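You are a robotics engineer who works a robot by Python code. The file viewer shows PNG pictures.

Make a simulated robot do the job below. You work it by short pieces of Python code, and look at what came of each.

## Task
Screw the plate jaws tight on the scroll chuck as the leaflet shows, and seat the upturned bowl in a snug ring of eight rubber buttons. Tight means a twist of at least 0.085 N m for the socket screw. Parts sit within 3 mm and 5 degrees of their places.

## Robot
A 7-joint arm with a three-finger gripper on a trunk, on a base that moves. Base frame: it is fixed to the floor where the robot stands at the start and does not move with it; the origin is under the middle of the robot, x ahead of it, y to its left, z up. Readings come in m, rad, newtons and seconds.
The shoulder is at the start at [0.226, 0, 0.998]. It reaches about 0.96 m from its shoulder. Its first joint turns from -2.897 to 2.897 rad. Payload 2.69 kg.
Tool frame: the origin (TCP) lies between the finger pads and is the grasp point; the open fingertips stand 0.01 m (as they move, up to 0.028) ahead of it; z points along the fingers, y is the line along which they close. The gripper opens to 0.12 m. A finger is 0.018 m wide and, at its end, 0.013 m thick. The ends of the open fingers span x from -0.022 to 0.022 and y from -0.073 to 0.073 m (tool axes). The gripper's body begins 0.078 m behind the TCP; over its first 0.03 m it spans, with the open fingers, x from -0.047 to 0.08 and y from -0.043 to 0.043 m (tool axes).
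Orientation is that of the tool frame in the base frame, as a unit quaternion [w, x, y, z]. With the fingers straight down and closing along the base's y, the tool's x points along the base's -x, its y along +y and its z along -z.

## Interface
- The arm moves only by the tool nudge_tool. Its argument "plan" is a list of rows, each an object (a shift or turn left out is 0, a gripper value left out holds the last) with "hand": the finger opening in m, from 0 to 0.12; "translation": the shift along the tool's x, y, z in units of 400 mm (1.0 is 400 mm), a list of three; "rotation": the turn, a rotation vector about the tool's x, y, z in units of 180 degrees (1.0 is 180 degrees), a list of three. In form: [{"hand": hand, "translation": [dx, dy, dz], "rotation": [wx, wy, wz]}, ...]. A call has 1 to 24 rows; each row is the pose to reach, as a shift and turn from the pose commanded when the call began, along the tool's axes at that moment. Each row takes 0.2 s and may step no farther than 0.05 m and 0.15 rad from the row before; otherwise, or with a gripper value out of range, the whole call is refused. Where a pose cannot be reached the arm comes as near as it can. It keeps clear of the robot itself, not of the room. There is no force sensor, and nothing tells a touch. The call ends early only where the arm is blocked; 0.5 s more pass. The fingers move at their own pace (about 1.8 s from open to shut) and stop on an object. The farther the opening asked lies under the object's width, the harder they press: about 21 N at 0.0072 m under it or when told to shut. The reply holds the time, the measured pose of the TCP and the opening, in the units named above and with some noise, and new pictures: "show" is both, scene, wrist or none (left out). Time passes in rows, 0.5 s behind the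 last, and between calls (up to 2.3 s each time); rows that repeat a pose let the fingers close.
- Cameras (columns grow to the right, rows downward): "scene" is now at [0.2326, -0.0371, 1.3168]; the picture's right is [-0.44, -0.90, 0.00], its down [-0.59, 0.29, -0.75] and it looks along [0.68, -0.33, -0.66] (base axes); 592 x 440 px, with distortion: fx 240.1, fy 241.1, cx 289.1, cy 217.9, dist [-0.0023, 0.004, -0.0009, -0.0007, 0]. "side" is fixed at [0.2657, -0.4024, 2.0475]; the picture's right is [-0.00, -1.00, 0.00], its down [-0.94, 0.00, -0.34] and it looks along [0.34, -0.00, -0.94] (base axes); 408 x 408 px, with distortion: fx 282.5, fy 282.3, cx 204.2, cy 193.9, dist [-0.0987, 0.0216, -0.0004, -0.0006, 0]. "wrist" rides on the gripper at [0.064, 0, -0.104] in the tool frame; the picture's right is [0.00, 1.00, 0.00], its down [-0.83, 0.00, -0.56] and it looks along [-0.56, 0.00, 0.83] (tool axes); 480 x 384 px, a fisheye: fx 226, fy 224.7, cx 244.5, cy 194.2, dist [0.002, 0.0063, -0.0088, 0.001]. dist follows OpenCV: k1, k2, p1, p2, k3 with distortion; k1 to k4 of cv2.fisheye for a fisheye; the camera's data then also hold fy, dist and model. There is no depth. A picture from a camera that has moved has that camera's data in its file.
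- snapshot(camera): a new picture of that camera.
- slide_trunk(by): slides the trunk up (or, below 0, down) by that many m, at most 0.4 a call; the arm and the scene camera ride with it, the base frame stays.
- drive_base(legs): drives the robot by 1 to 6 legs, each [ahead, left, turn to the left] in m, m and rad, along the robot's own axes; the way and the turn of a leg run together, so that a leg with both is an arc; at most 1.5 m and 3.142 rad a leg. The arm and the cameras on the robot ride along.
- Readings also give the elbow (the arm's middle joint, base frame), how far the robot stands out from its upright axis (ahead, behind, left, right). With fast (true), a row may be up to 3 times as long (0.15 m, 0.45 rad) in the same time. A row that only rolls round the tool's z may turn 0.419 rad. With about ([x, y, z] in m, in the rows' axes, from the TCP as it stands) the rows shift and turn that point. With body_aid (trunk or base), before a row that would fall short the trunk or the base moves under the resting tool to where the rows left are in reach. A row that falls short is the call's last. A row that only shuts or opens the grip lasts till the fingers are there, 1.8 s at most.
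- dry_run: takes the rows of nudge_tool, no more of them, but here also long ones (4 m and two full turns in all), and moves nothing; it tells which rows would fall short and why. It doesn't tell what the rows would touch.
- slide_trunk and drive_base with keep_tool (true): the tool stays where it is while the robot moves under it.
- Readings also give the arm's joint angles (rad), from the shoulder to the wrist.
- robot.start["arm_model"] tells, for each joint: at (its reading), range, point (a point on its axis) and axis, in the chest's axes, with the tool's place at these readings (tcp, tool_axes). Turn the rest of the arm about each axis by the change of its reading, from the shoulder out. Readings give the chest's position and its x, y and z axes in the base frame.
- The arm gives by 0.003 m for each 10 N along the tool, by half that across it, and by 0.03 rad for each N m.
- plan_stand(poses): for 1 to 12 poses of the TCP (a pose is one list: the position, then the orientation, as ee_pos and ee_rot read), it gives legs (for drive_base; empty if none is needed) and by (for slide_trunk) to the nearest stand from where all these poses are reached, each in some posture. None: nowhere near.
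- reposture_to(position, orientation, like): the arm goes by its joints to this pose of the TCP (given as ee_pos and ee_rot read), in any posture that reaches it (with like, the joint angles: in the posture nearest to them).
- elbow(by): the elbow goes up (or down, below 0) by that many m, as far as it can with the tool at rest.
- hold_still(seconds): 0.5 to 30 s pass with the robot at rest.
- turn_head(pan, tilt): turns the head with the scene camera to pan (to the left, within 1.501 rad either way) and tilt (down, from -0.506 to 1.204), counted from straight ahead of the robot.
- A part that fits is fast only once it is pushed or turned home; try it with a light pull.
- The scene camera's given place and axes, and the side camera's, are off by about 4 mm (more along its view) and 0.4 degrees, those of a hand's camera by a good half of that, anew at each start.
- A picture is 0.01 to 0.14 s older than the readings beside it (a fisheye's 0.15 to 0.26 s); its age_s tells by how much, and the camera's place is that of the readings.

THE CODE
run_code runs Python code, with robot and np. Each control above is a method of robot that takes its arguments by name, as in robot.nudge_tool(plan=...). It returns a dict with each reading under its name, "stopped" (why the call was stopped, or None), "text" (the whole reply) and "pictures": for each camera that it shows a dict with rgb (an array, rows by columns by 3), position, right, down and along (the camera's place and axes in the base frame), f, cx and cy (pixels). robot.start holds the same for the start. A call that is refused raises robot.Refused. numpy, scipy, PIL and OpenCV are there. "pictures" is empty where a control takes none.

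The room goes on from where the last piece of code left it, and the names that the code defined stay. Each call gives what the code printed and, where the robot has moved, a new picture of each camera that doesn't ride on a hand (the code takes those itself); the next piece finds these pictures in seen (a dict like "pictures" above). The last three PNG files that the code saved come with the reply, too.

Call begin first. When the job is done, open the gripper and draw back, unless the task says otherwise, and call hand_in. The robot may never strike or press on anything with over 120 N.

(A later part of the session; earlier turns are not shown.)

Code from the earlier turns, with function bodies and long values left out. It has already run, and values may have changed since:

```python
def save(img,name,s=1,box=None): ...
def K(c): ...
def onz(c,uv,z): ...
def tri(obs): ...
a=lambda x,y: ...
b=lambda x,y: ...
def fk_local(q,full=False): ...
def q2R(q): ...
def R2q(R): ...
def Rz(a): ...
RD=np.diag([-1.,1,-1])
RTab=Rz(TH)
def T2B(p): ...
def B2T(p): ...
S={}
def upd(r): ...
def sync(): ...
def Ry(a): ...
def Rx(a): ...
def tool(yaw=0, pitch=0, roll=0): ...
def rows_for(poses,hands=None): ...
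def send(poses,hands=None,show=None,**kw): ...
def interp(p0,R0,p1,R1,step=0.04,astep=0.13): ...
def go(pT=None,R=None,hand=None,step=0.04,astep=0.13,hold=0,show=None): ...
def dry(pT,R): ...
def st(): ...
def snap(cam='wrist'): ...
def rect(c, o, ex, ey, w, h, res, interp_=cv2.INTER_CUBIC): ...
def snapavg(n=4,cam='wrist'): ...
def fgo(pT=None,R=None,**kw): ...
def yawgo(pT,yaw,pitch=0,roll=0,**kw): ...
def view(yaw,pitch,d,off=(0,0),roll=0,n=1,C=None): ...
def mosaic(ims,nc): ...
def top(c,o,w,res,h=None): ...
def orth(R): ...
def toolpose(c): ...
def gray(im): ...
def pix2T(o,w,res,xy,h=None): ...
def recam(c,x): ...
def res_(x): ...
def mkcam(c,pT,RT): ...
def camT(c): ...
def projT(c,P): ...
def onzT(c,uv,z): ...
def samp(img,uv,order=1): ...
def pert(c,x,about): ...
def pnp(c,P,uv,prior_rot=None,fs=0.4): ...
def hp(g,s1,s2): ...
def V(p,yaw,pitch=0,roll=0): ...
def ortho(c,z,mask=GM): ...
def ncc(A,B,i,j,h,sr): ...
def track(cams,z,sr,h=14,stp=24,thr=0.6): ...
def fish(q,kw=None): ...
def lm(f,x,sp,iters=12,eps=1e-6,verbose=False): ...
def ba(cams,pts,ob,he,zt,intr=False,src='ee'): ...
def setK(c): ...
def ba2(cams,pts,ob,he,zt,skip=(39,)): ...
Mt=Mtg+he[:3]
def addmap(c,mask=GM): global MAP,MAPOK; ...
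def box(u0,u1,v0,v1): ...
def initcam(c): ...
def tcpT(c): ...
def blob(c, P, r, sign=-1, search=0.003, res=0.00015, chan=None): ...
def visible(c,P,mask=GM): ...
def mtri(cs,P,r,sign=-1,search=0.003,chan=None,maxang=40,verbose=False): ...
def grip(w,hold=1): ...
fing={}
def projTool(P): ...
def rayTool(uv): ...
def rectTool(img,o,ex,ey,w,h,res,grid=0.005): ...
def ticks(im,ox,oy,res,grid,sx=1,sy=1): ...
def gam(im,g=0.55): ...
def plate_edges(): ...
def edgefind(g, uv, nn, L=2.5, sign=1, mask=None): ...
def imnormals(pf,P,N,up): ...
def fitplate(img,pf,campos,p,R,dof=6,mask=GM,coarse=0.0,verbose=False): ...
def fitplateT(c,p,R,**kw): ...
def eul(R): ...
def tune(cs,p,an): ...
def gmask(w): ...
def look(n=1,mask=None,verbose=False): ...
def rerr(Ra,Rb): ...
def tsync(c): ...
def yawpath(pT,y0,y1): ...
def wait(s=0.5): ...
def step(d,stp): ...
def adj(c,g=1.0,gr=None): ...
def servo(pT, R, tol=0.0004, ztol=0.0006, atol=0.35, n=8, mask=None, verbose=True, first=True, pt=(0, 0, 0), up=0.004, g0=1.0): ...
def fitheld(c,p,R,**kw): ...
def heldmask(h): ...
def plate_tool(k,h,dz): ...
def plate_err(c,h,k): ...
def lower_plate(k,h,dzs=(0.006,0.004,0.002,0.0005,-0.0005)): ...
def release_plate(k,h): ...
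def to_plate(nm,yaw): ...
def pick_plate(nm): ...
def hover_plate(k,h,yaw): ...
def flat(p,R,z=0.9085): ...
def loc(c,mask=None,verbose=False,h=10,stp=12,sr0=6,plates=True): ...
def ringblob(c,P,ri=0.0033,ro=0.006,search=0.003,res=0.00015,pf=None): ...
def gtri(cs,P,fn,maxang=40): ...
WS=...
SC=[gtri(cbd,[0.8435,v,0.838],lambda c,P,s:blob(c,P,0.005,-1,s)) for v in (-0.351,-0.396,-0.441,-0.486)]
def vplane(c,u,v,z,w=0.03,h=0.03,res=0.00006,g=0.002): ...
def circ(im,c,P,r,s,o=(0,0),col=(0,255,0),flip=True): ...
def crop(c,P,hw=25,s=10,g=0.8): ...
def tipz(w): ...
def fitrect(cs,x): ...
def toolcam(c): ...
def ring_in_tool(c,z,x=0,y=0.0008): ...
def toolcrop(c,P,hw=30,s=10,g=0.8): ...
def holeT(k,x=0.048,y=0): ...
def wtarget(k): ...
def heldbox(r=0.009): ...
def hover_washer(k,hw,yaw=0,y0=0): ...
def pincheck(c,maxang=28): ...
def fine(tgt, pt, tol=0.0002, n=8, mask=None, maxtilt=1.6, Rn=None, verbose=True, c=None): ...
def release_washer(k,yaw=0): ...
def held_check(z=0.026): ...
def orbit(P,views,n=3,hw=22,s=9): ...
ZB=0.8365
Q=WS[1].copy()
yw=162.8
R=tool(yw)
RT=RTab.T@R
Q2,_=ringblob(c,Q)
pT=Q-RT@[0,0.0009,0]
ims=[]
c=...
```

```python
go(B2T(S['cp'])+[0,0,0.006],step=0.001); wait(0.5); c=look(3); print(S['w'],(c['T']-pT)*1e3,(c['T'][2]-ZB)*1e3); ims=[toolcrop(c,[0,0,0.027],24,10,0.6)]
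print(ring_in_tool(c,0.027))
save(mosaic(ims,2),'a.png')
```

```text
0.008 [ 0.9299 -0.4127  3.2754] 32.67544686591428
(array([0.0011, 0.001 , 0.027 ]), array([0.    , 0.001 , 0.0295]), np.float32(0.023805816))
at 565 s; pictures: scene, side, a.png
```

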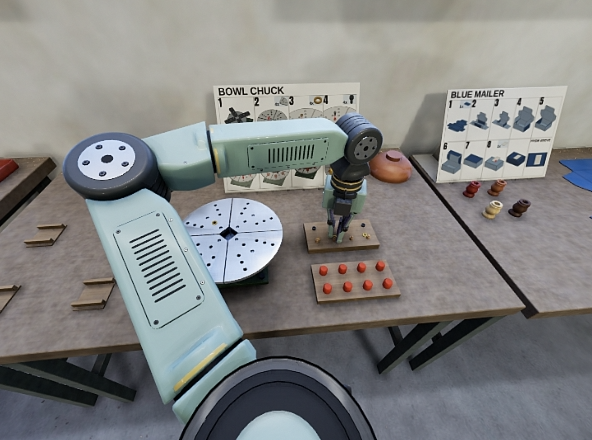

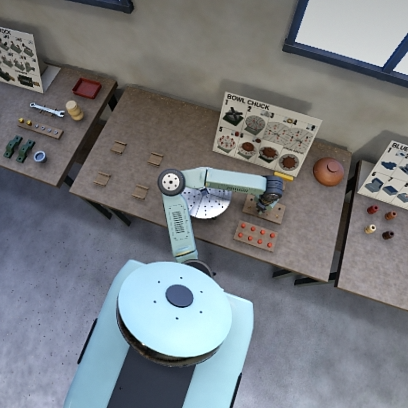

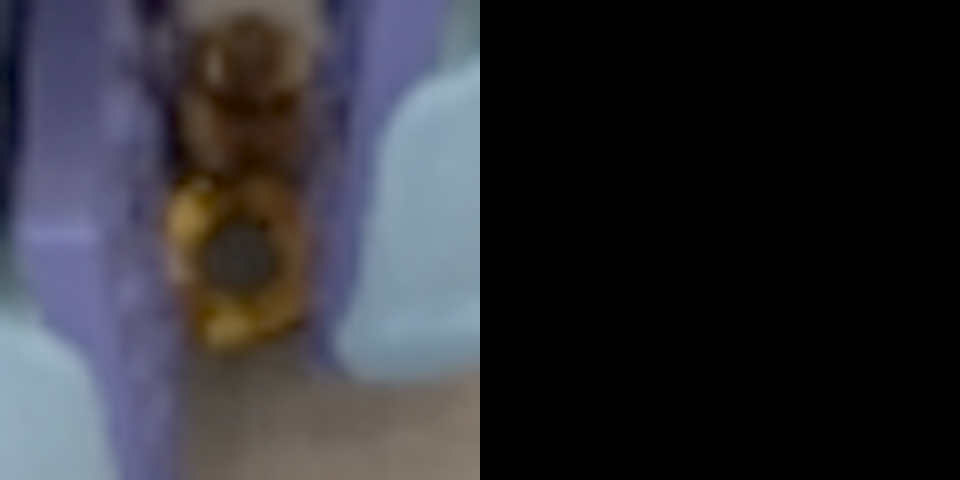

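```python
grip(0.016,2); go(B2T(S['cp'])+[0,0,0.02],step=0.005)
for w in (0.0125,0.012,0.0115,0.011,0.0105,0.010,0.0095):
    o=[]
    for k in range(3):
        grip(0.016,2); a_=S['w']; grip(w,2); b_=S['w']; wait(0.5); o.append((a_,b_,S['w']))
    print(w,o)
grip(0.016,2); print('small steps')
for w in (0.013,0.0125,0.012,0.0115,0.011,0.0105,0.010,0.0095):
    t0=S['r']['t']; grip(w,1); b_=S['w']; t1=S['r']['t']; wait(0.5); print(w,b_,S['w'],round(t1-t0,1))
```

```text
0.0125 [(0.0159, 0.0127, 0.0127), (0.016, 0.0127, 0.0127), (0.0158, 0.0128, 0.0128)]
0.012 [(0.0156, 0.0119, 0.0119), (0.0161, 0.012, 0.012), (0.0161, 0.0119, 0.0119)]
0.0115 [(0.016, 0.0118, 0.0118), (0.0156, 0.012, 0.012), (0.0161, 0.012, 0.012)]
0.011 [(0.0162, 0.0106, 0.0106), (0.0159, 0.0107, 0.0107), (0.0158, 0.0107, 0.0107)]
0.0105 [(0.016, 0.0108, 0.0108), (0.0161, 0.0107, 0.0107), (0.0164, 0.0108, 0.0108)]
0.01 [(0.016, 0.0098, 0.0098), (0.0155, 0.0097, 0.0097), (0.0155, 0.0095, 0.0095)]
0.0095 [(0.0155, 0.0087, 0.0087), (0.0161, 0.0101, 0.0101), (0.0161, 0.0099, 0.0099)]
small steps
0.013 0.0128 0.0128 0.6
0.0125 0.0128 0.0128 0.3
0.012 0.0122 0.0122 0.9
0.0115 0.0122 0.0122 0.3
0.011 0.0112 0.0112 0.9
0.0105 0.0105 0.0105 0.9
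0.01 0.0105 0.0105 0.3
0.0095 0.0105 0.0105 0.4
at 619 s; pictures: scene, side
```

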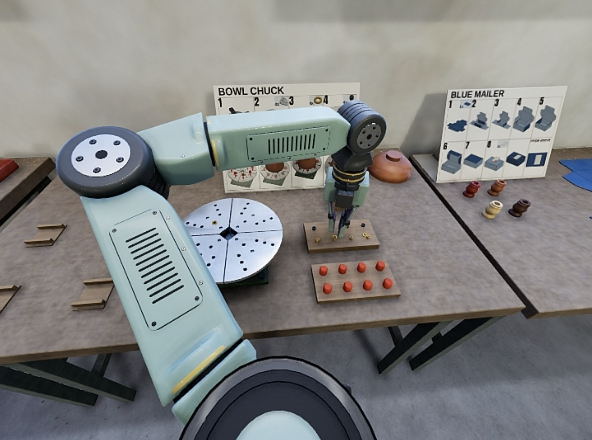

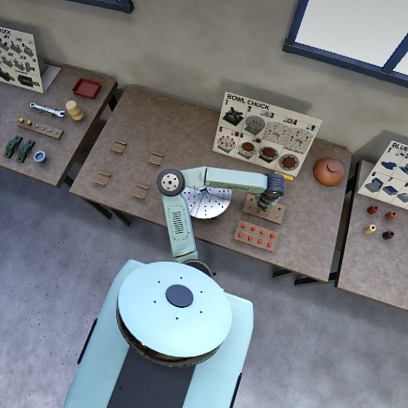

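```python
grip(0.016,2); wait(0.5); c=look(3); adj(c,0.7); Q2,_=ringblob(c,Q); print(Q2*1e3); Q=Q2
pT=Q-RT@[0,0.0009,0]; ZCON=ZB+0.0288
ims=[]
def trial(w,press=0.0008):
    grip(0.016,2); pT[2]=ZCON+0.001
    c=servo(pT,R,tol=0.0006,ztol=0.0005,atol=0.3,g0=0.4,n=8,verbose=False)
    go(B2T(S['cp'])-[0,0,0.001+press],step=0.001); wait(0.5); c=look(); z0=c['T'][2]
    grip(w,2); wait(0.5); c=look(2); w1=S['w']; z1=c['T'][2]; ims.append(toolcrop(c,[0,0,0.028],20,9,0.6))
    go(B2T(S['cp'])+[0,0,0.007],step=0.001); wait(0.5); c=look(2); ims.append(toolcrop(c,[0,0,0.028],20,9,0.6))
    q,q0,s_=ring_in_tool(c,0.029)
    print('ask',w,'w',w1,S['w'],'z',np.round((np.array([z0,z1,c['T'][2]])-ZB)*1e3,2),'ring z',np.round(q0*1e3,2),s_)
    return q0[2]<0.0298 and s_>0.01
for w in (0.0105,0.0098):
    if trial(w): break
save(mosaic(ims,4),'a.png')
```

```text
[ 811.8184 -400.8531  837.7   ]
ask 0.0105 w 0.0101 0.0101 z [28.75 28.26 35.38] ring z [ 0.    0.91 35.07] 0.03575039
ask 0.0098 w 0.0123 0.0087 z [28.8  28.78 34.1 ] ring z [ 0.    1.29 33.93] 0.027679455
at 637 s; pictures: scene, side, a.png
```

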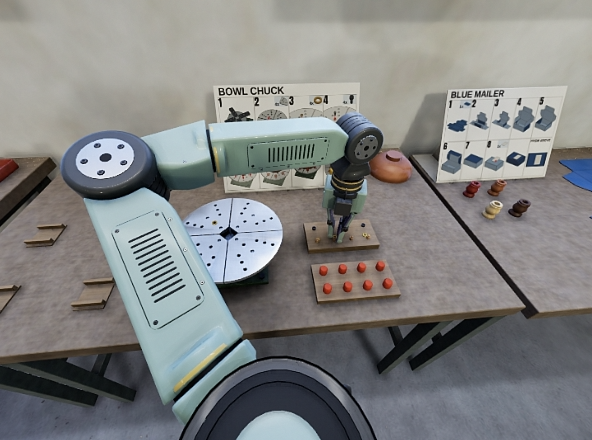

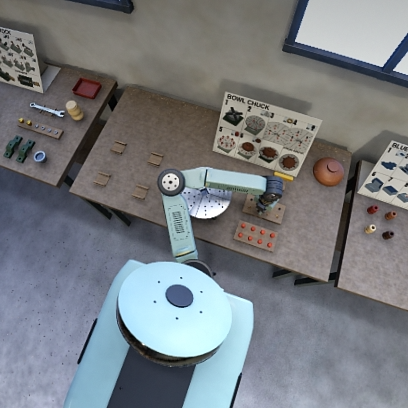

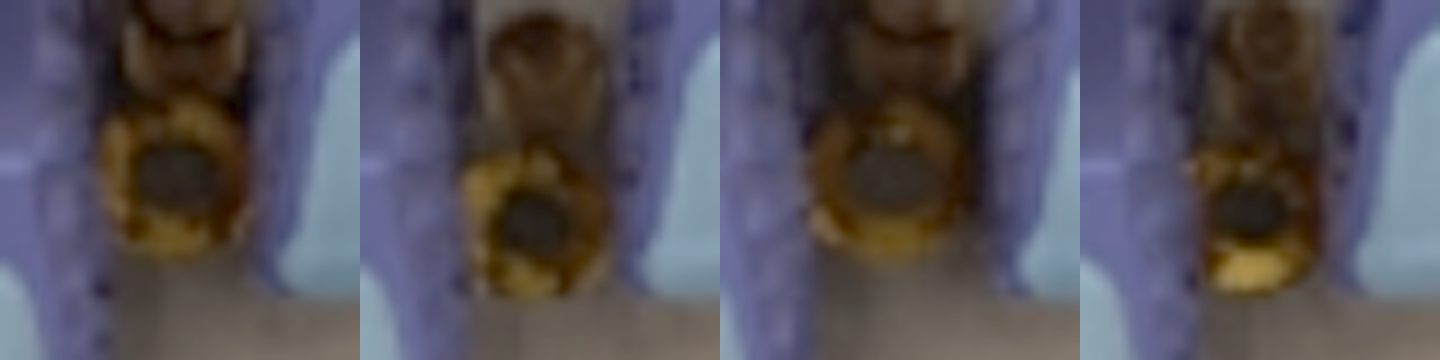

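```python
grip(0.016,2); go(B2T(S['cp'])+[0,0,0.03],step=0.01); go([0.82,-0.4187,0.92],tool(90),hand=0.1); grip(0.1,3); w=S['w']
go([0.82,-0.4187,0.875],tool(90)); wait(0.5); adj(look())
UE=0.8683
for s_ in (0.006,0.004,0.0025,0.0015,0.0007):
    p=np.array([UE-s_-w/2,-0.4187,ZB+tipz(w)+0.003]); c=servo(p,tool(90),tol=0.0006,ztol=0.001,atol=0.3,verbose=False,g0=0.5); s0=UE-c['T'][0]-S['w']/2
    out=[]
    for dz in (0.004,0.0015):
        go(B2T(S['cp'])-[0,0,dz],step=0.001); wait(0.5); c=look(); f=c['T']+c['TR']@[0,-S['w']/2,tipz(S['w'])]
        out.append('s %.2f tip %.2f cmd %.2f w %.1f tilt %s'%((UE-f[0])*1e3,(f[2]-ZB)*1e3,(B2T(S['cp'])[2]-tipz(w)-ZB)*1e3,S['w']*1e3,np.round(rerr(c['TR'],RTab.T@tool(90))[:2],2)))
    print('%.2f'%(s0*1e3),out); go(B2T(S['cp'])+[0,0,0.0055],step=0.002)
go([0.82,-0.4187,0.91])
```

```text
5.75 ['s 5.34 tip 0.45 cmd -0.83 w 99.9 tilt [0.27 0.04]', 's 4.74 tip 0.11 cmd -2.33 w 100.4 tilt [ 0.23 -0.33]']
4.04 ['s 3.91 tip 0.46 cmd -0.57 w 99.9 tilt [-0.27  0.01]', 's 3.37 tip 0.24 cmd -2.07 w 100.3 tilt [-0.3  -0.24]']
2.25 ['s 2.19 tip 0.65 cmd -0.96 w 100.5 tilt [-0.35 -0.02]', 's 1.87 tip 0.01 cmd -2.46 w 100.4 tilt [-0.12 -0.3 ]']
1.40 ['s 1.27 tip 0.62 cmd -0.73 w 99.8 tilt [-0.26  0.09]', 's 0.31 tip 0.23 cmd -2.23 w 100.6 tilt [-0.28 -0.21]']
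0.90 ['s 1.67 tip 0.35 cmd -0.94 w 99.9 tilt [-0.19 -0.1 ]', 's -0.02 tip 0.03 cmd -2.44 w 100.6 tilt [-0.23 -0.22]']
at 687 s; pictures: scene, side
```

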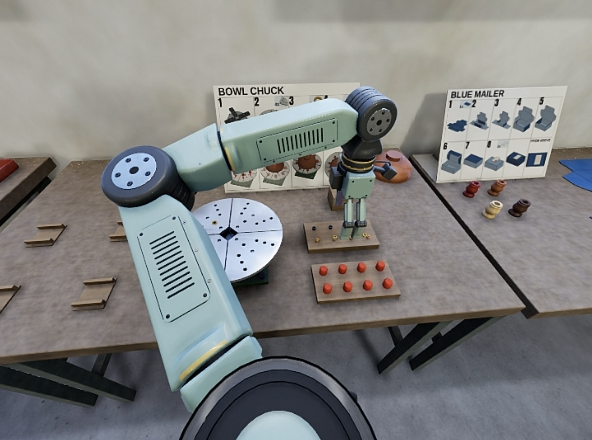

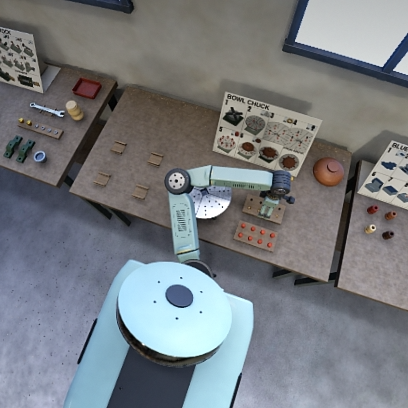

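```python
def tipz(w): return 0.02945-(0.0604-np.sqrt(0.0604**2-(w/2-0.017)**2))
go([Q[0],Q[1],0.90],R,hand=0.0135); grip(0.0135,3); wait(0.5); c=look(3); adj(c); Q2,_=ringblob(c,Q); print(Q2*1e3); Q=Q2
pT=Q-RT@[0,0.0009,0]; pT[2]=ZB+0.034; c=servo(pT,R,tol=0.0007,ztol=0.001,g0=0.5,verbose=False)
ims=[]
def trial(ws):
    grip(0.0135,2); pT[2]=ZB+0.0292
    c=servo(pT,R,tol=0.0006,ztol=0.00035,atol=0.3,g0=0.35,n=12,verbose=False); z00=c['T'][2]; print('ok',c['ok'],np.round((c['T']-pT)*1e3,2))
    send([(S['cp']-[0,0,0.001],S['cR'])]); wait(0.5); c=look(); z0=c['T'][2]
    for w in ws:
        grip(w,2); wait(0.5); w1=S['w']
        if w1<0.01005: break
    c=look(2); z1=c['T'][2]; ims.append(toolcrop(c,[0,0,0.028],20,9,0.6))
    go(B2T(S['cp'])+[0,0,0.007],step=0.001); wait(0.5); c=look(2); ims.append(toolcrop(c,[0,0,0.028],20,9,0.6))
    q,q0,s_=ring_in_tool(c,0.029)
    print('ask',w,'w',w1,S['w'],'z',np.round((np.array([z00,z0,z1,c['T'][2]])-ZB)*1e3,2),'ring z',np.round(q0*1e3,2),s_)
    return q0[2]<0.0298 and s_>0.01
for ws in ((0.0100,0.0097,0.0094,0.0091),(0.0096,0.0093,0.009),(0.0093,0.009,0.0087)):
    if trial(ws): break
save(mosaic(ims,4),'a.png')
```

```text
[ 811.6461 -401.1678  837.7   ]
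ok True [0.32 0.22 0.32]
ask 0.01 w 0.0095 0.0092 z [29.52 28.71 28.71 35.51] ring z [ 0.    1.2  33.76] 0.029784841
ok True [-0.49 -0.   -0.19]
ask 0.0096 w 0.0087 0.0085 z [29.01 28.59 28.7  35.71] ring z [ 0.    1.36 33.69] 0.028348645
ok True [0.26 0.41 0.28]
ask 0.0093 w 0.0092 0.0092 z [29.48 28.62 28.62 35.14] ring z [ 0.    1.03 33.75] 0.03172132
at 734 s; pictures: scene, side, a.png
```

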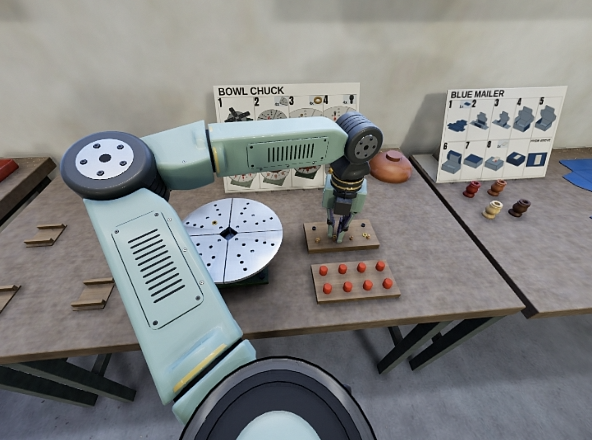

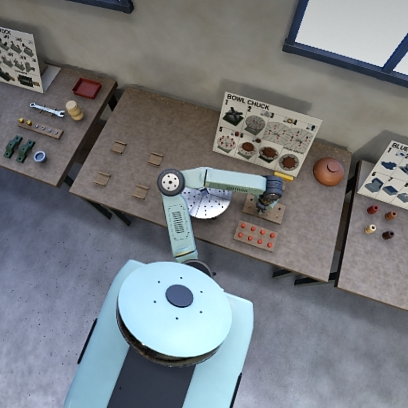

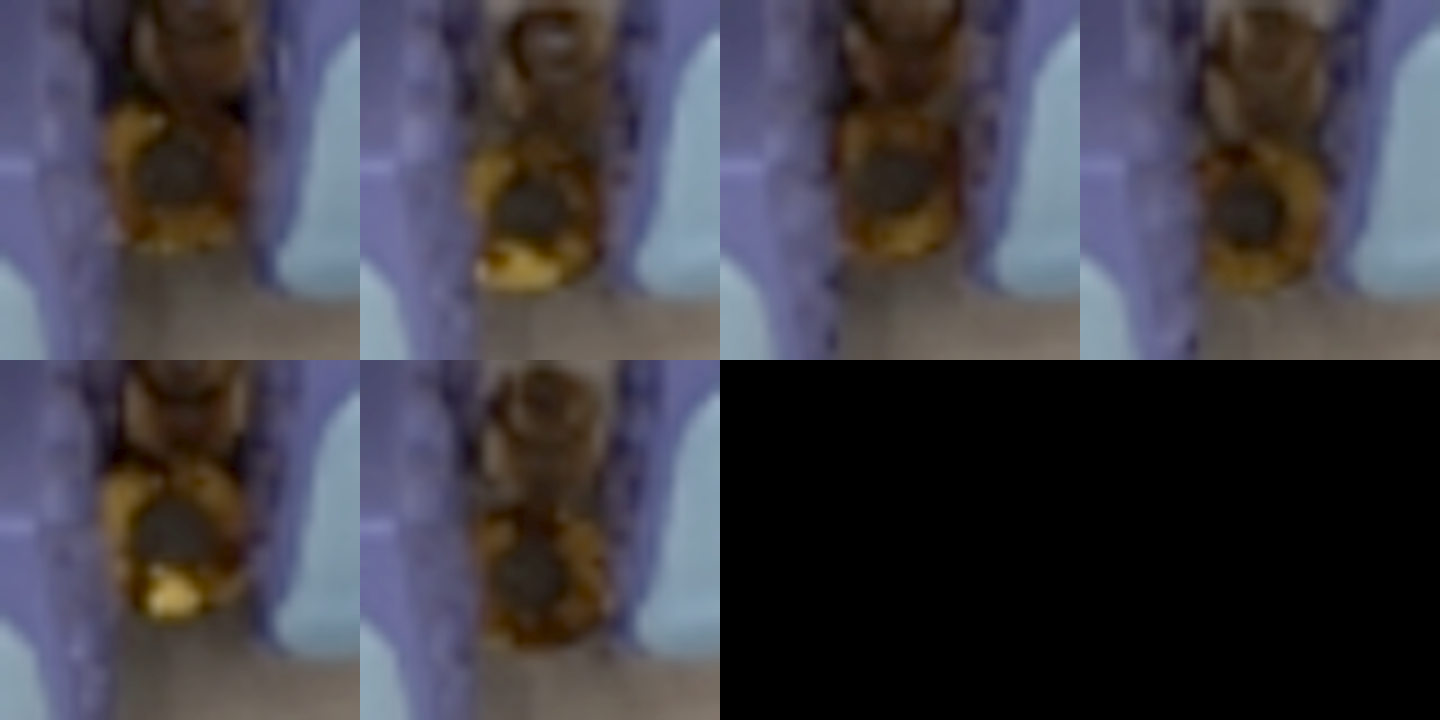

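```python
grip(0.017,2); go(B2T(S['cp'])+[0,0,0.015],step=0.005); wait(0.5); c=look(3); adj(c,0.6); Q2,_=ringblob(c,Q); print(Q2*1e3); Q=Q2
d=np.array([0.8015,-0.3967])-Q[:2]; yw=np.degrees(np.arctan2(d[1],d[0])); print(yw); R=tool(yw); RT=RTab.T@R
XO=0.0065
def ring_in_tool(c,z,x=0,y=0.0008):
    ct=toolcam(c); Q,sc_=ringblob(ct,RD@[x,y,z],search=0.004); q=RD@Q
    d=q-Mt; q0=Mt+d*(x-Mt[0])/d[0]
    return q,q0,sc_
pT=Q-RT@[XO,0,0]; pT[2]=ZB+0.045; go(pT,R); pT[2]=ZB+0.034; c=servo(pT,R,tol=0.0007,ztol=0.001,g0=0.5,verbose=False)
ims=[]
def trial(w):
    grip(0.016,2); pT[2]=ZB+0.0294
    c=servo(pT,R,tol=0.0005,ztol=0.00035,atol=0.3,g0=0.35,n=12,verbose=False); z00=c['T'][2]; print('ok',c['ok'],np.round((c['T']-pT)*1e3,2))
    send([(S['cp']-[0,0,0.0012],S['cR'])]); wait(0.5); c=look(); z0=c['T'][2]
    grip(w,2); wait(0.5); w1=S['w']
    c=look(2); z1=c['T'][2]; ims.append(toolcrop(c,[XO,0,0.028],20,9,0.6))
    go(B2T(S['cp'])+[0,0,0.007],step=0.001); wait(0.5); c=look(2); ims.append(toolcrop(c,[XO,0,0.028],20,9,0.6))
    q,q0,s_=ring_in_tool(c,0.029,XO,0)
    print('ask',w,'w',w1,S['w'],'z',np.round((np.array([z00,z0,z1,c['T'][2]])-ZB)*1e3,2),'ring z',np.round(q0*1e3,2),s_)
    return q0[2]<0.0302 and s_>0.01
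for w in (0.0108,):
    if trial(w): break
save(mosaic(ims,4),'a.png')
```

```text
[ 811.7331 -401.0593  837.7   ]
156.92602035981432
ok True [-0.28  0.14 -0.33]
ask 0.0108 w 0.0109 0.0109 z [29.07 28.8  28.32 35.34] ring z [ 6.5   0.25 35.74] 0.042997953
at 747 s; pictures: scene, side, a.png
```

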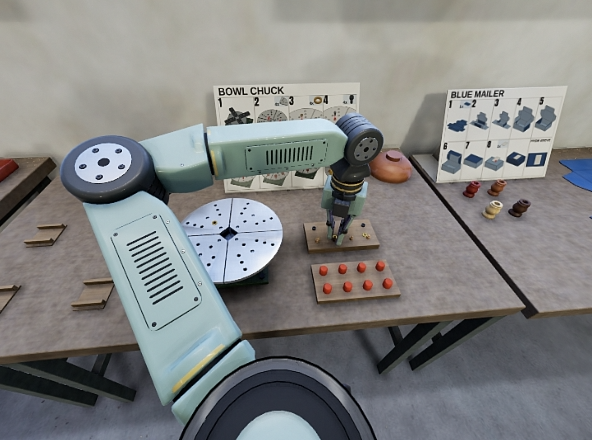

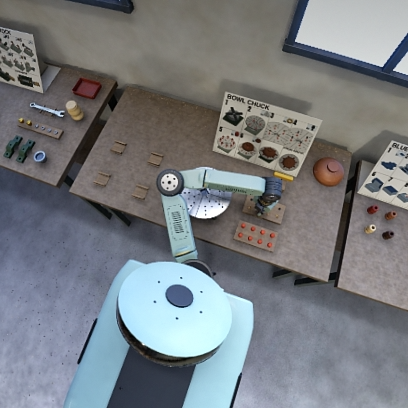

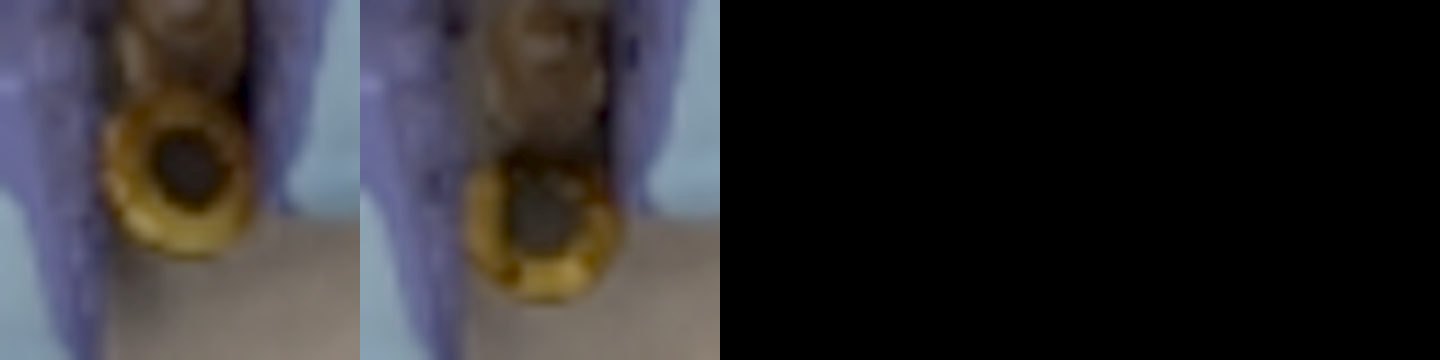

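```python
ims=[]
for w in (0.0100,0.0092,0.0082):
    grip(0.016,2); wait(0.5); c=look(2); Q2,_=ringblob(c,Q); print(Q2*1e3); pT=Q2-RT@[XO,0,0]
    if trial(w): break
save(mosaic(ims,4),'a.png')
```

```text
[ 811.7178 -401.2794  837.7   ]
ok True [ 0.3  -0.21 -0.09]
ask 0.01 w 0.0099 0.0099 z [29.31 28.74 29.15 35.08] ring z [ 6.5  -0.07 33.61] 0.041650675
[ 811.4706 -401.3872  837.7   ]
ok True [ 0.21  0.02 -0.16]
ask 0.0092 w 0.0083 0.0083 z [29.24 28.78 29.21 30.04] ring z [ 6.5   0.81 28.21] 0.02357329
at 775 s; pictures: scene, side, a.png
```

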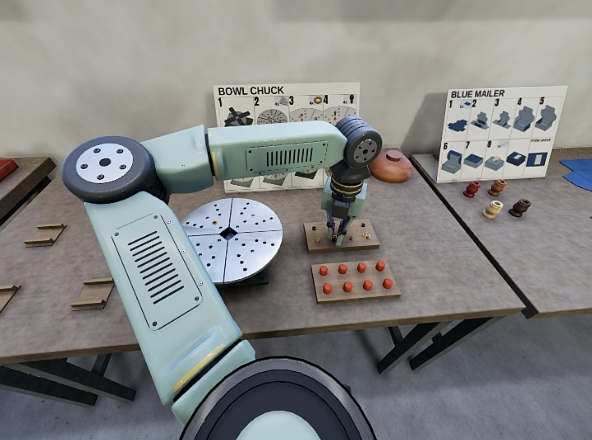

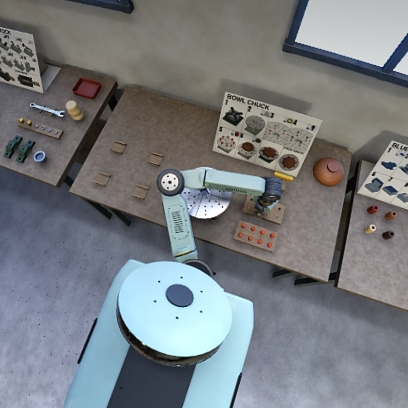

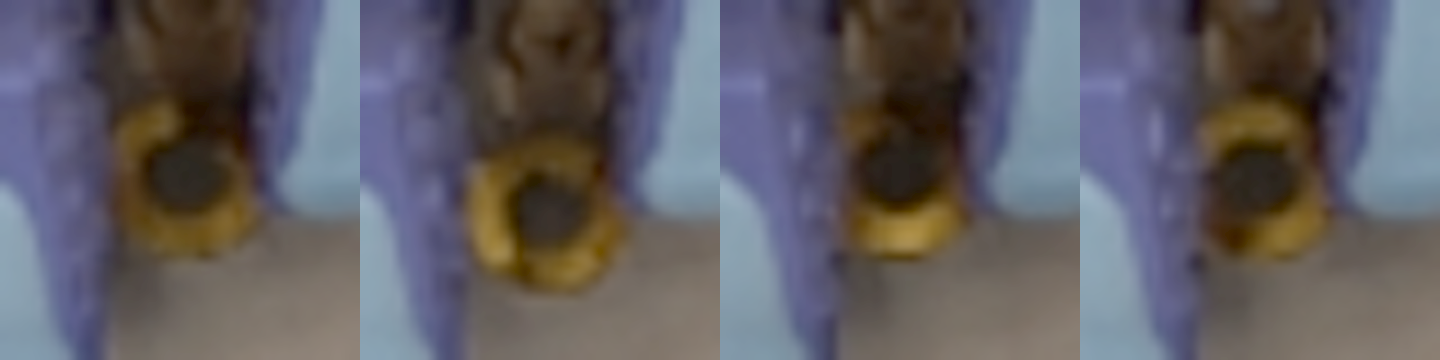

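```python
go(B2T(S['cp'])-[0,0,0.0055],step=0.002); grip(0.018,2); go(B2T(S['cp'])+[0,0,0.025],step=0.005); grip(0.05,2); wait(0.5); c=look(3,verbose=True); adj(c,0.5)
print(ringblob(c,Q)[0]*1e3,blob(c,SC[1],0.005,-1)[0]*1e3,SC[1]*1e3)
save(c['rgb'][::-1,::-1],'a.png',4,(100,150,400,384))
# finger tips, enlarged
ims=[]
for w in (0.06,0.03):
    ct=toolcam(fing[w])
    for P in ([0.009,-fing[w]['w']/2-0.003,0.026],[0.022,fing[w]['w']/2+0.003,0.026]): ims.append(crop(ct,RD@np.array(P),20,10,0.6)[0])
save(mosaic(ims,4),'b.png')
```

```text
loc n 269 0 mad 0.100 d [ 0.229   0.113  -0.8684] [0.0864 0.0224 0.0222] sig [0.0199 0.0245 0.0137]
[ 811.5225 -401.3704  837.7   ] [ 843.6262 -396.8543  838.8127] [ 843.66   -396.7371  838.8127]
at 780 s; pictures: scene, side, a.png, b.png
```

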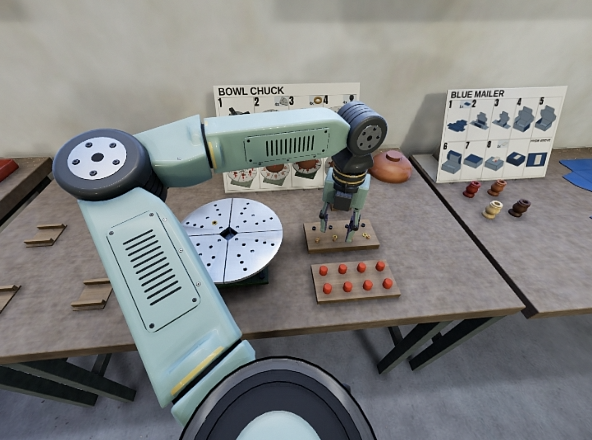

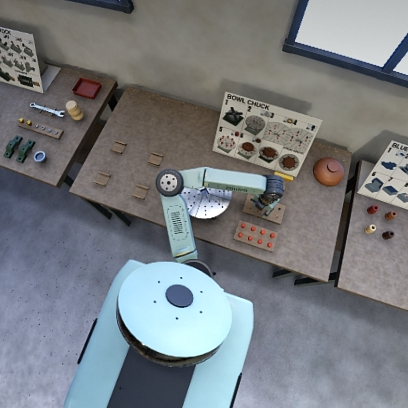

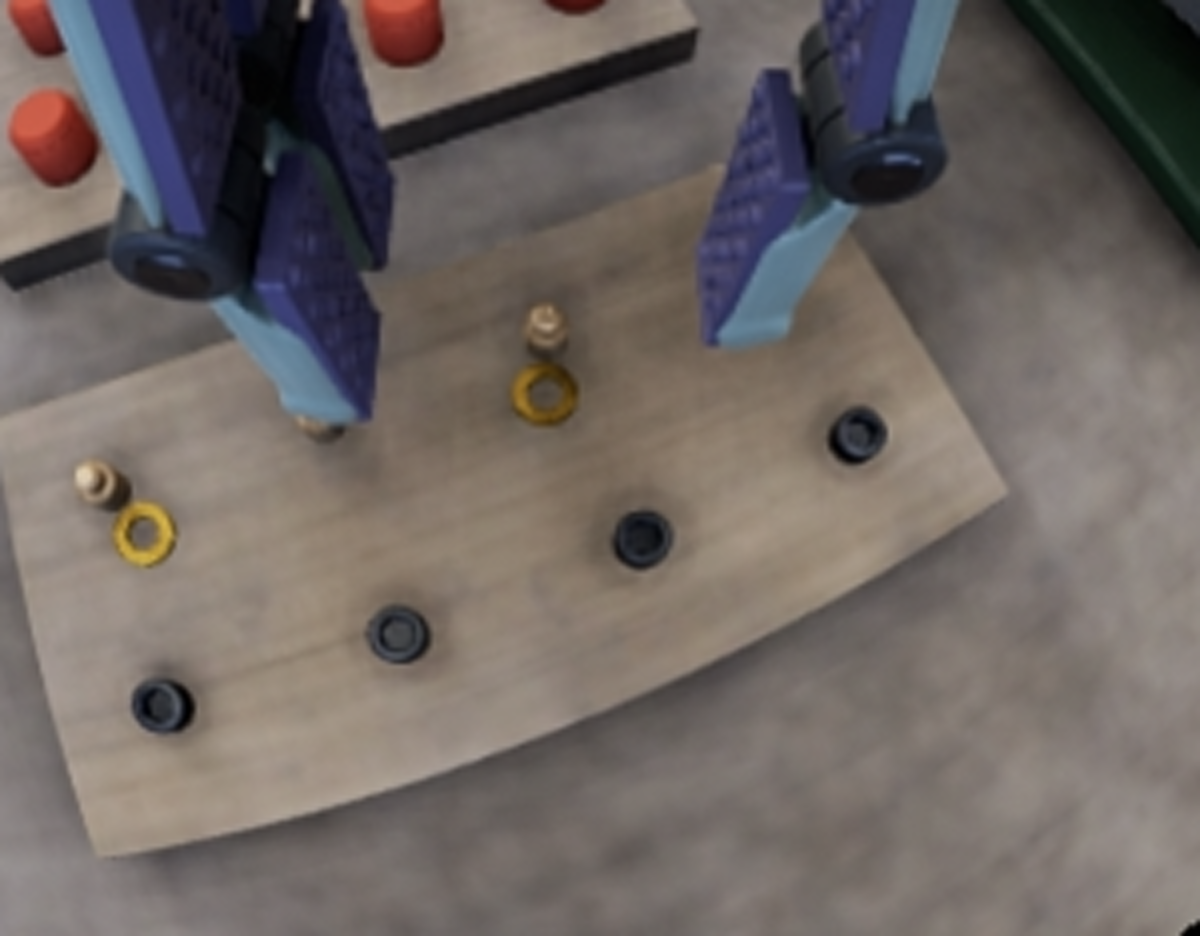

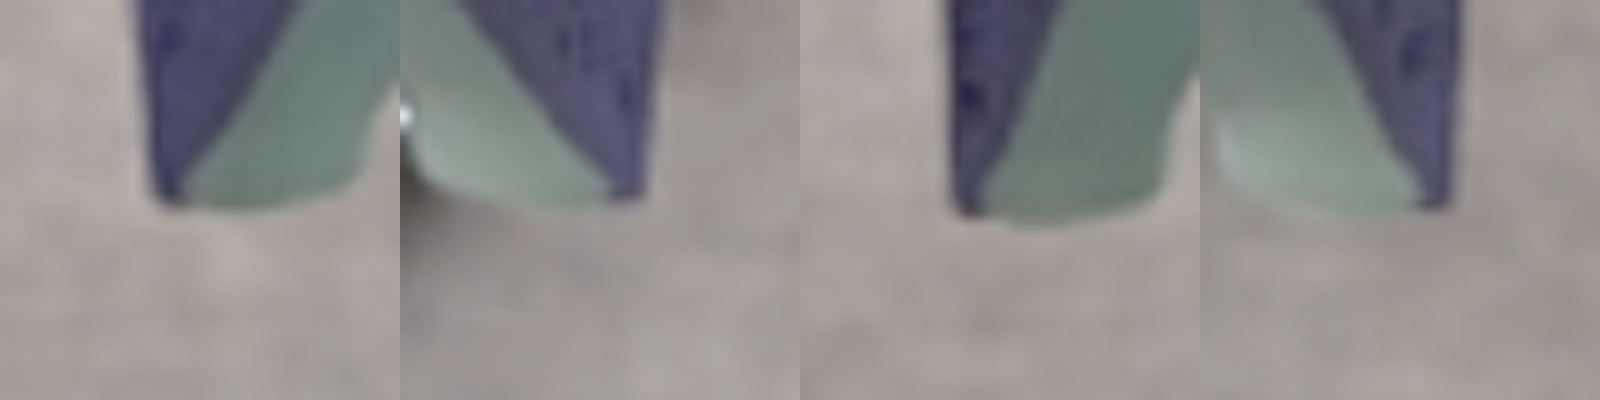

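```python
go([0.83,-0.44,0.92],tool(215),hand=0.06); grip(0.06,2)
RR=tool(270,0,-15); RRT=RTab.T@RR; wD=S['w']
FP=np.array([0,-(wD/2+0.013),tipz(wD)])
def fpos(u,v,z): return np.array([u,v,z])-RRT@FP
go(fpos(0.820,-0.458,ZB+0.035),RR); wait(0.5); adj(look(verbose=True)); st()
c=servo(fpos(0.820,-0.458,ZB+0.004),RR,tol=0.001,ztol=0.0006,pt=FP,verbose=False,g0=0.5)
for dz in (2,1,0,-1,-2,-3,-4):
    go(fpos(0.820,-0.458,ZB+dz*1e-3),step=0.001); wait(0.5); c=look(); f=c['T']+c['TR']@FP; print(dz,np.round((f-[0.82,-0.458,ZB])*1e3,2),S['w'],np.round(rerr(c['TR'],RRT),2),c['n'])
    if (f[2]-ZB)*1e3-dz>1.5: break
save(c['rgb'][::-1,::-1],'a.png',2.5)
go(fpos(0.820,-0.458,ZB+0.006),step=0.003)
```

```text
loc n 162 0 mad 0.075 d [-0.9604  0.1357 -0.1753] [-0.0294 -0.0495  0.1357] sig [0.0348 0.0308 0.0261]
T [ 0.8547 -0.4576  0.9107] cmd [ 0.8538 -0.4575  0.9106] rot err deg [ 0.1596 -0.0183  0.05  ] w 0.0605 q [-0.532  2.15   1.552  1.97   1.283  1.33  -3.009] t 784.8
2 [1.98 0.19 2.82] 0.0605 [-0.2   0.22 -0.5 ] 104
1 [2.   0.21 1.8 ] 0.0605 [-0.21  0.22 -0.49] 102
0 [2.03 0.19 1.81] 0.0605 [-0.21  0.22 -0.5 ] 103
at 800 s; pictures: scene, side, a.png
```

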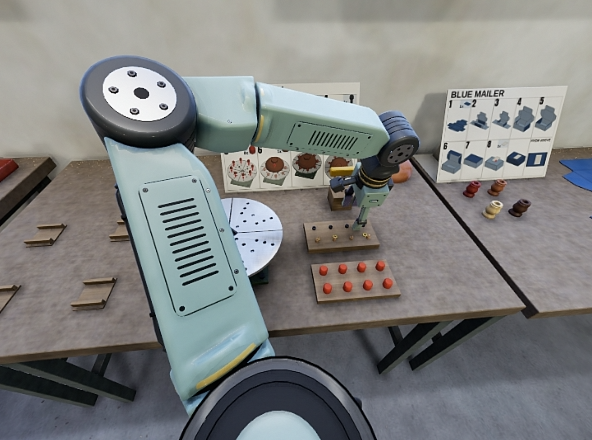

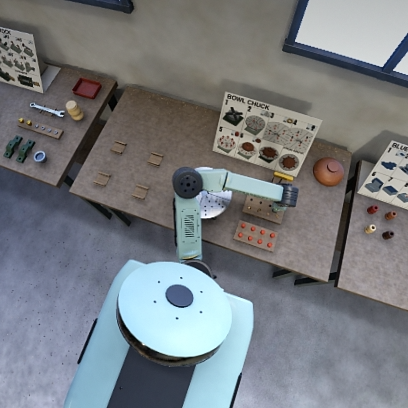

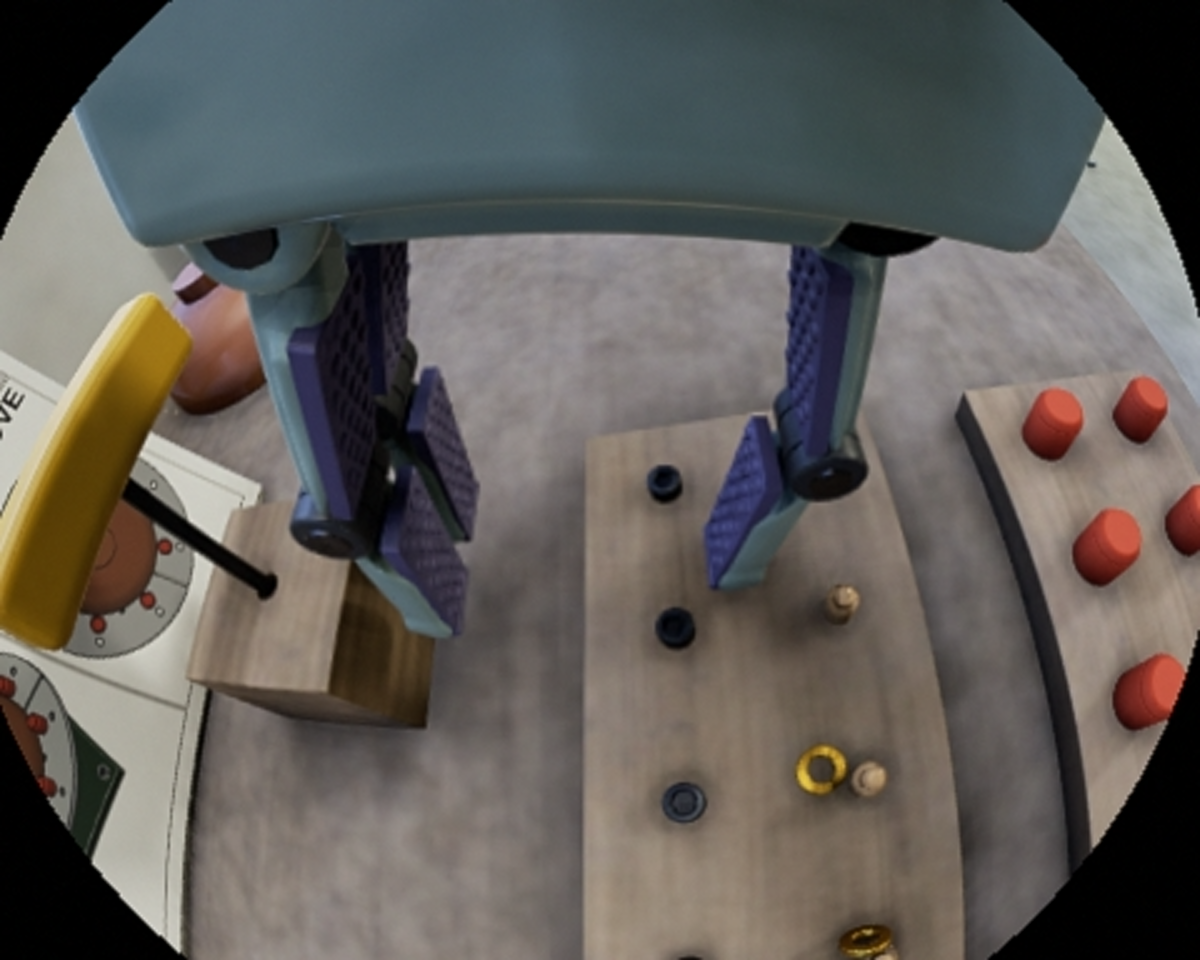

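```python
go(B2T(S['cp'])+[0,0,0.04],step=0.02); sync(); go([0.79,-0.45,0.93],tool(265)); yawpath([0.79,-0.45,0.93],265,-50)
RR=tool(-60,0,-15); RRT=RTab.T@RR
go(fpos(0.815,-0.460,ZB+0.035),RR); wait(0.5); adj(look(verbose=True)); st()
c=servo(fpos(0.815,-0.460,ZB+0.004),RR,tol=0.001,ztol=0.0006,pt=FP,g0=0.5)
for dz in (2,1,0,-1,-2,-3,-4):
    go(fpos(0.815,-0.460,ZB+dz*1e-3),step=0.001); wait(0.5); c=look(); f=c['T']+c['TR']@FP; print(dz,np.round((f-[0.815,-0.460,ZB])*1e3,2),S['w'],np.round(rerr(c['TR'],RRT),2),c['n'])
    if (f[2]-ZB)*1e3-dz>1.8: break
st(); save(c['rgb'][::-1,::-1],'a.png',2)
go(fpos(0.815,-0.460,ZB+0.006),step=0.003)
```

```text
loc n 297 0 mad 0.090 d [-0.4156  0.1661  0.5022] [ 0.0293 -0.0695  0.0307] sig [0.0228 0.0236 0.0128]
T [ 0.8452 -0.4421  0.9104] cmd [ 0.8445 -0.4422  0.9105] rot err deg [ 0.0186 -0.0622  0.0573] w 0.0605 q [-0.456  1.873  1.389  1.951  1.459  1.738  2.697] t 814.6
 servo 0 e mm [0.56 0.   0.22] deg [-0.12  0.01  0.11] n 223
2 [-0.38 -0.04  1.35] 0.0605 [ 0.11 -0.02 -0.11] 218
1 [-0.42 -0.09  0.33] 0.0605 [ 0.13 -0.03 -0.1 ] 217
0 [-0.4  -0.09 -0.7 ] 0.0605 [ 0.11 -0.03 -0.1 ] 209
-1 [-0.52 -0.15 -1.52] 0.0605 [ 0.03 -0.   -0.1 ] 210
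-2 [-0.35 -0.07 -1.49] 0.0605 [ 0.03  0.19 -0.19] 208
-3 [-1.21 -0.58 -1.98] 0.0609 [-0.09  0.24 -0.22] 209
-4 [-1.5  -0.73 -2.17] 0.0611 [-0.06  0.31 -0.22] 206
T [ 0.843  -0.4434  0.8719] cmd [ 0.8449 -0.4427  0.8707] rot err deg [-0.2508  0.2512 -0.0225] w 0.0611 q [-0.454  1.827  1.456  1.986  1.517  1.688  2.667] t 822.3
at 824 s; pictures: scene, side, a.png
```

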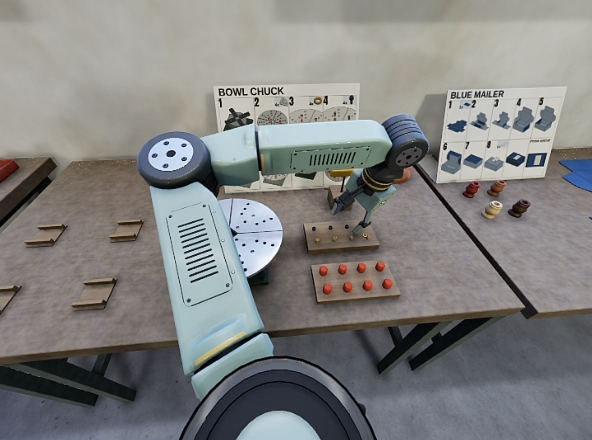

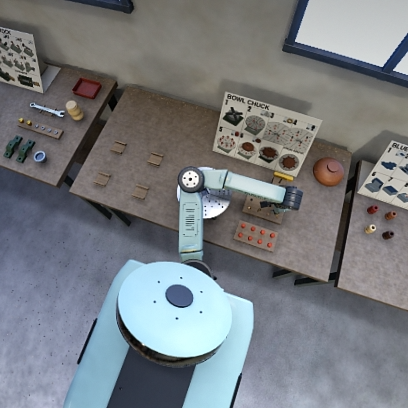

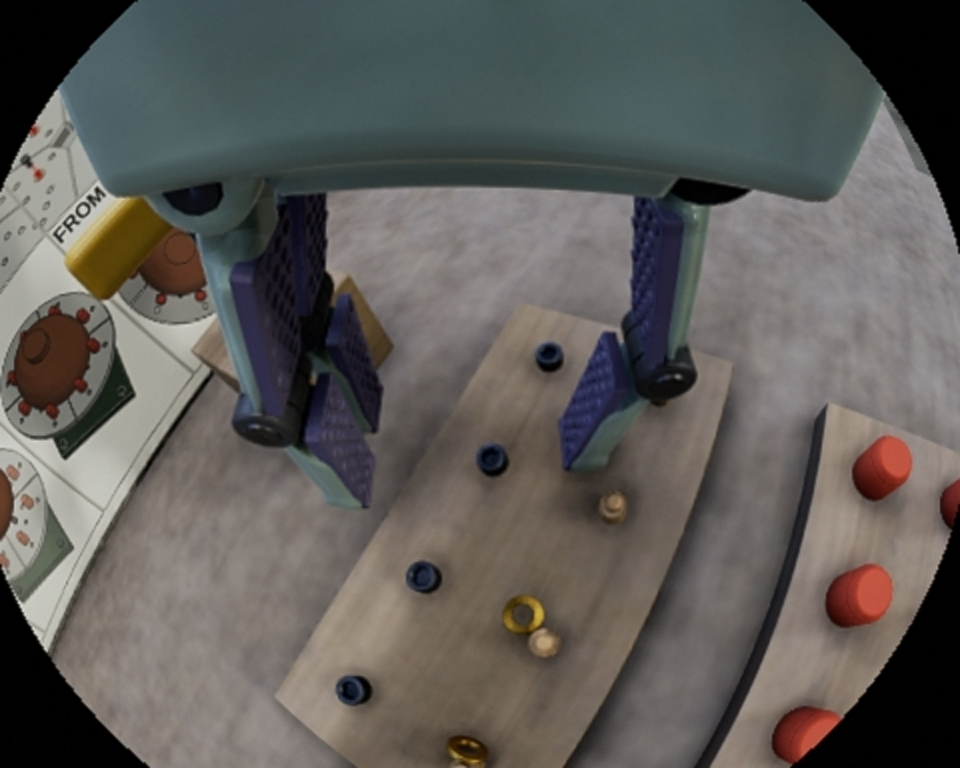

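```python
FP=np.array([0,-(wD/2+0.0075),tipz(wD)]); ZF=ZB-0.0001   # FP height when the tip rests on the board
def finger_on(Q,off=(0,0),z=0.0008):
    u,v=Q[0]+off[0],Q[1]+off[1]
    go(fpos(u,v,ZF+0.02),RR); c=servo(fpos(u,v,ZF+0.003),RR,tol=0.0006,ztol=0.0005,pt=FP,g0=0.5,verbose=False); f=c['T']+c['TR']@FP
    go(B2T(S['cp'])-[0,0,0.003-z],step=0.001); wait(0.5); c=look(); f=c['T']+c['TR']@FP; print('finger at',np.round((f-[Q[0],Q[1],ZF])*1e3,2)); return f
def see_washer(g_,search=0.006,h=0.035,hw=26):
    # camera straight above the washer
    p=np.array([g_[0],g_[1],ZB+0.085+h])-RRT@Mt; p[2]=max(p[2],ZB+0.06); go(p,RR); wait(0.6); c=look(3); adj(c,0.5)
    Q_,s_=ringblob(c,[g_[0],g_[1],ZB+0.0012],search=search); print('washer',np.round(Q_*1e3,2),s_); return Q_,crop(c,Q_,hw,8)[0],c
W4=WS[3].copy()
f=finger_on(W4,0.0015*RRT[:2,1],z=0.0003)
go(B2T(S['cp'])+[0.004,-0.006,0],step=0.001); wait(0.5); c=look(); f2=c['T']+c['TR']@FP; print('moved',(f2-f)*1e3)
go(B2T(S['cp'])+[0,0,0.004],step=0.001); go(B2T(S['cp'])+[0,0,0.025],step=0.01)
W4n,im,c=see_washer(W4+[0.002,-0.003,0],0.008); print((W4n-W4)*1e3); save(im,'a.png')
```

```text
finger at [0.04 1.08 1.52]
moved [ 3.821  -5.2785  0.0427]
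washer [ 814.88 -484.01  837.7 ] 0.051914226
[ 3.3726 -4.092   0.5467]
at 835 s; pictures: scene, side, a.png
```

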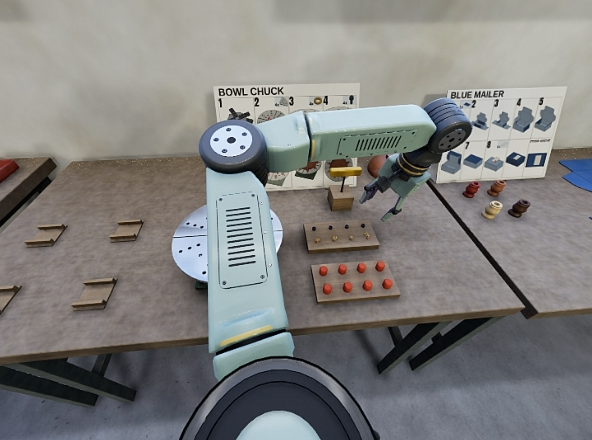

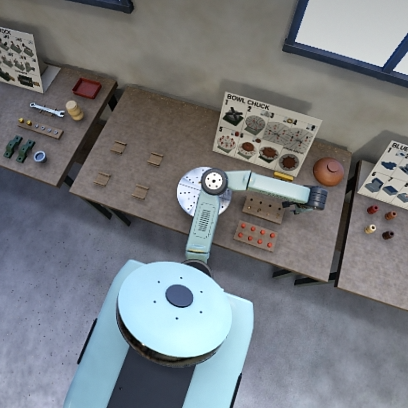

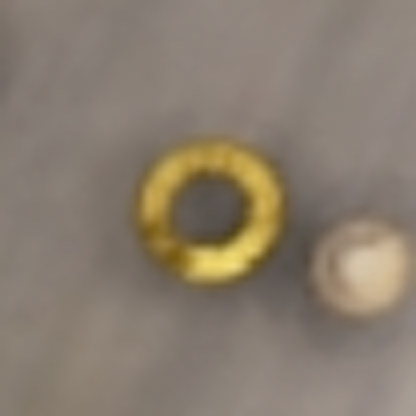

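```python
def see_washer(g_,search=0.006,hw=30):
    wait(0.6); c=look(3); adj(c,0.5)
    Q_,s_=ringblob(c,[g_[0],g_[1],ZB+0.0012],search=search); print('washer',np.round(Q_*1e3,2),s_); return Q_,crop(c,Q_,hw,8)[0],c
def lift_view(Q):
    go(B2T(S['cp'])+[0,0,0.004],step=0.001); go(B2T(S['cp'])+[0,0,0.012],step=0.006)
    p=fpos(Q[0],Q[1],ZF+0.02); p[:2]+=-0.03*RRT[:2,0]-0.012*RRT[:2,1]; go(p,step=0.02)
def drag(Q,pts,off=(0,0),z=0.0005,lag=0.0007):
    f=finger_on(Q,off,z); cur=np.array(Q[:2]); base_=B2T(S['cp'])
    for i,p in enumerate(pts):
        p=np.array(p); d=p-cur; ex=d/np.linalg.norm(d)*lag
        go(base_+np.r_[p+ex-Q[:2],0],step=0.002); cur=p
    wait(0.5); c=look(); f2=c['T']+c['TR']@FP; print('finger moved',np.round((f2-f)*1e3,2),'wanted',np.round((cur-Q[:2])*1e3,2))
    lift_view(cur); return see_washer(cur)
st()
W4,im,c=drag(W4n,[(0.8149,-0.5025),(0.788,-0.5025)],off=0.0005*RRT[:2,1]); save(im,'a.png'); st()
```

```text
T [ 0.8675 -0.5233  0.8949] cmd [ 0.8672 -0.523   0.8954] rot err deg [ 0.0339  0.0837 -0.0473] w 0.0604 q [-0.216  1.864  1.492  1.733  1.503  1.714  2.693] t 835.2
finger at [-0.61  0.    1.66]
finger moved [-27.32 -18.28  -0.64] wanted [-26.88 -18.49]
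washer [ 782.01 -500.69  837.7 ] 0.0047632046
T [ 0.8185 -0.5187  0.8934] cmd [ 0.8178 -0.5191  0.8935] rot err deg [-0.0287  0.026   0.0739] w 0.0604 q [-0.241  1.885  1.466  1.881  1.456  1.719  2.555] t 848.5
at 849 s; pictures: scene, side, a.png
```

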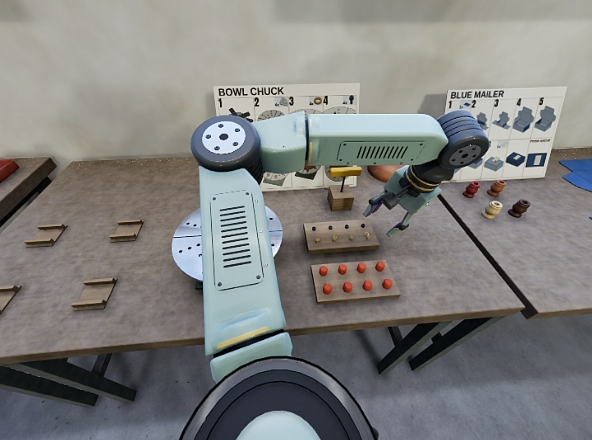

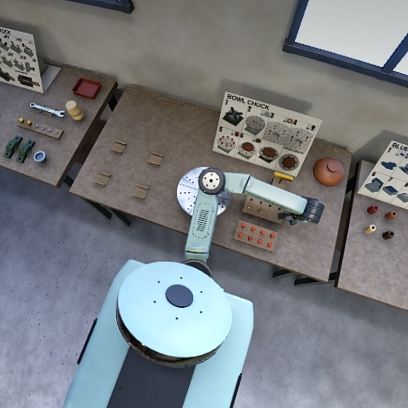

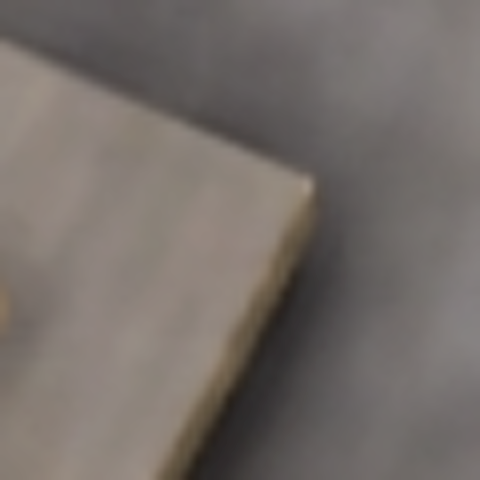

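```python
save(c['rgb'][::-1,::-1],'a.png',3)
save(ticks(top(c,[0.81,-0.49,ZB+0.0012],0.08,0.0001),0.49,-0.81,0.0001,0.005,-1,-1),'b.png')
```

```text
at 849 s; pictures: a.png, b.png
```

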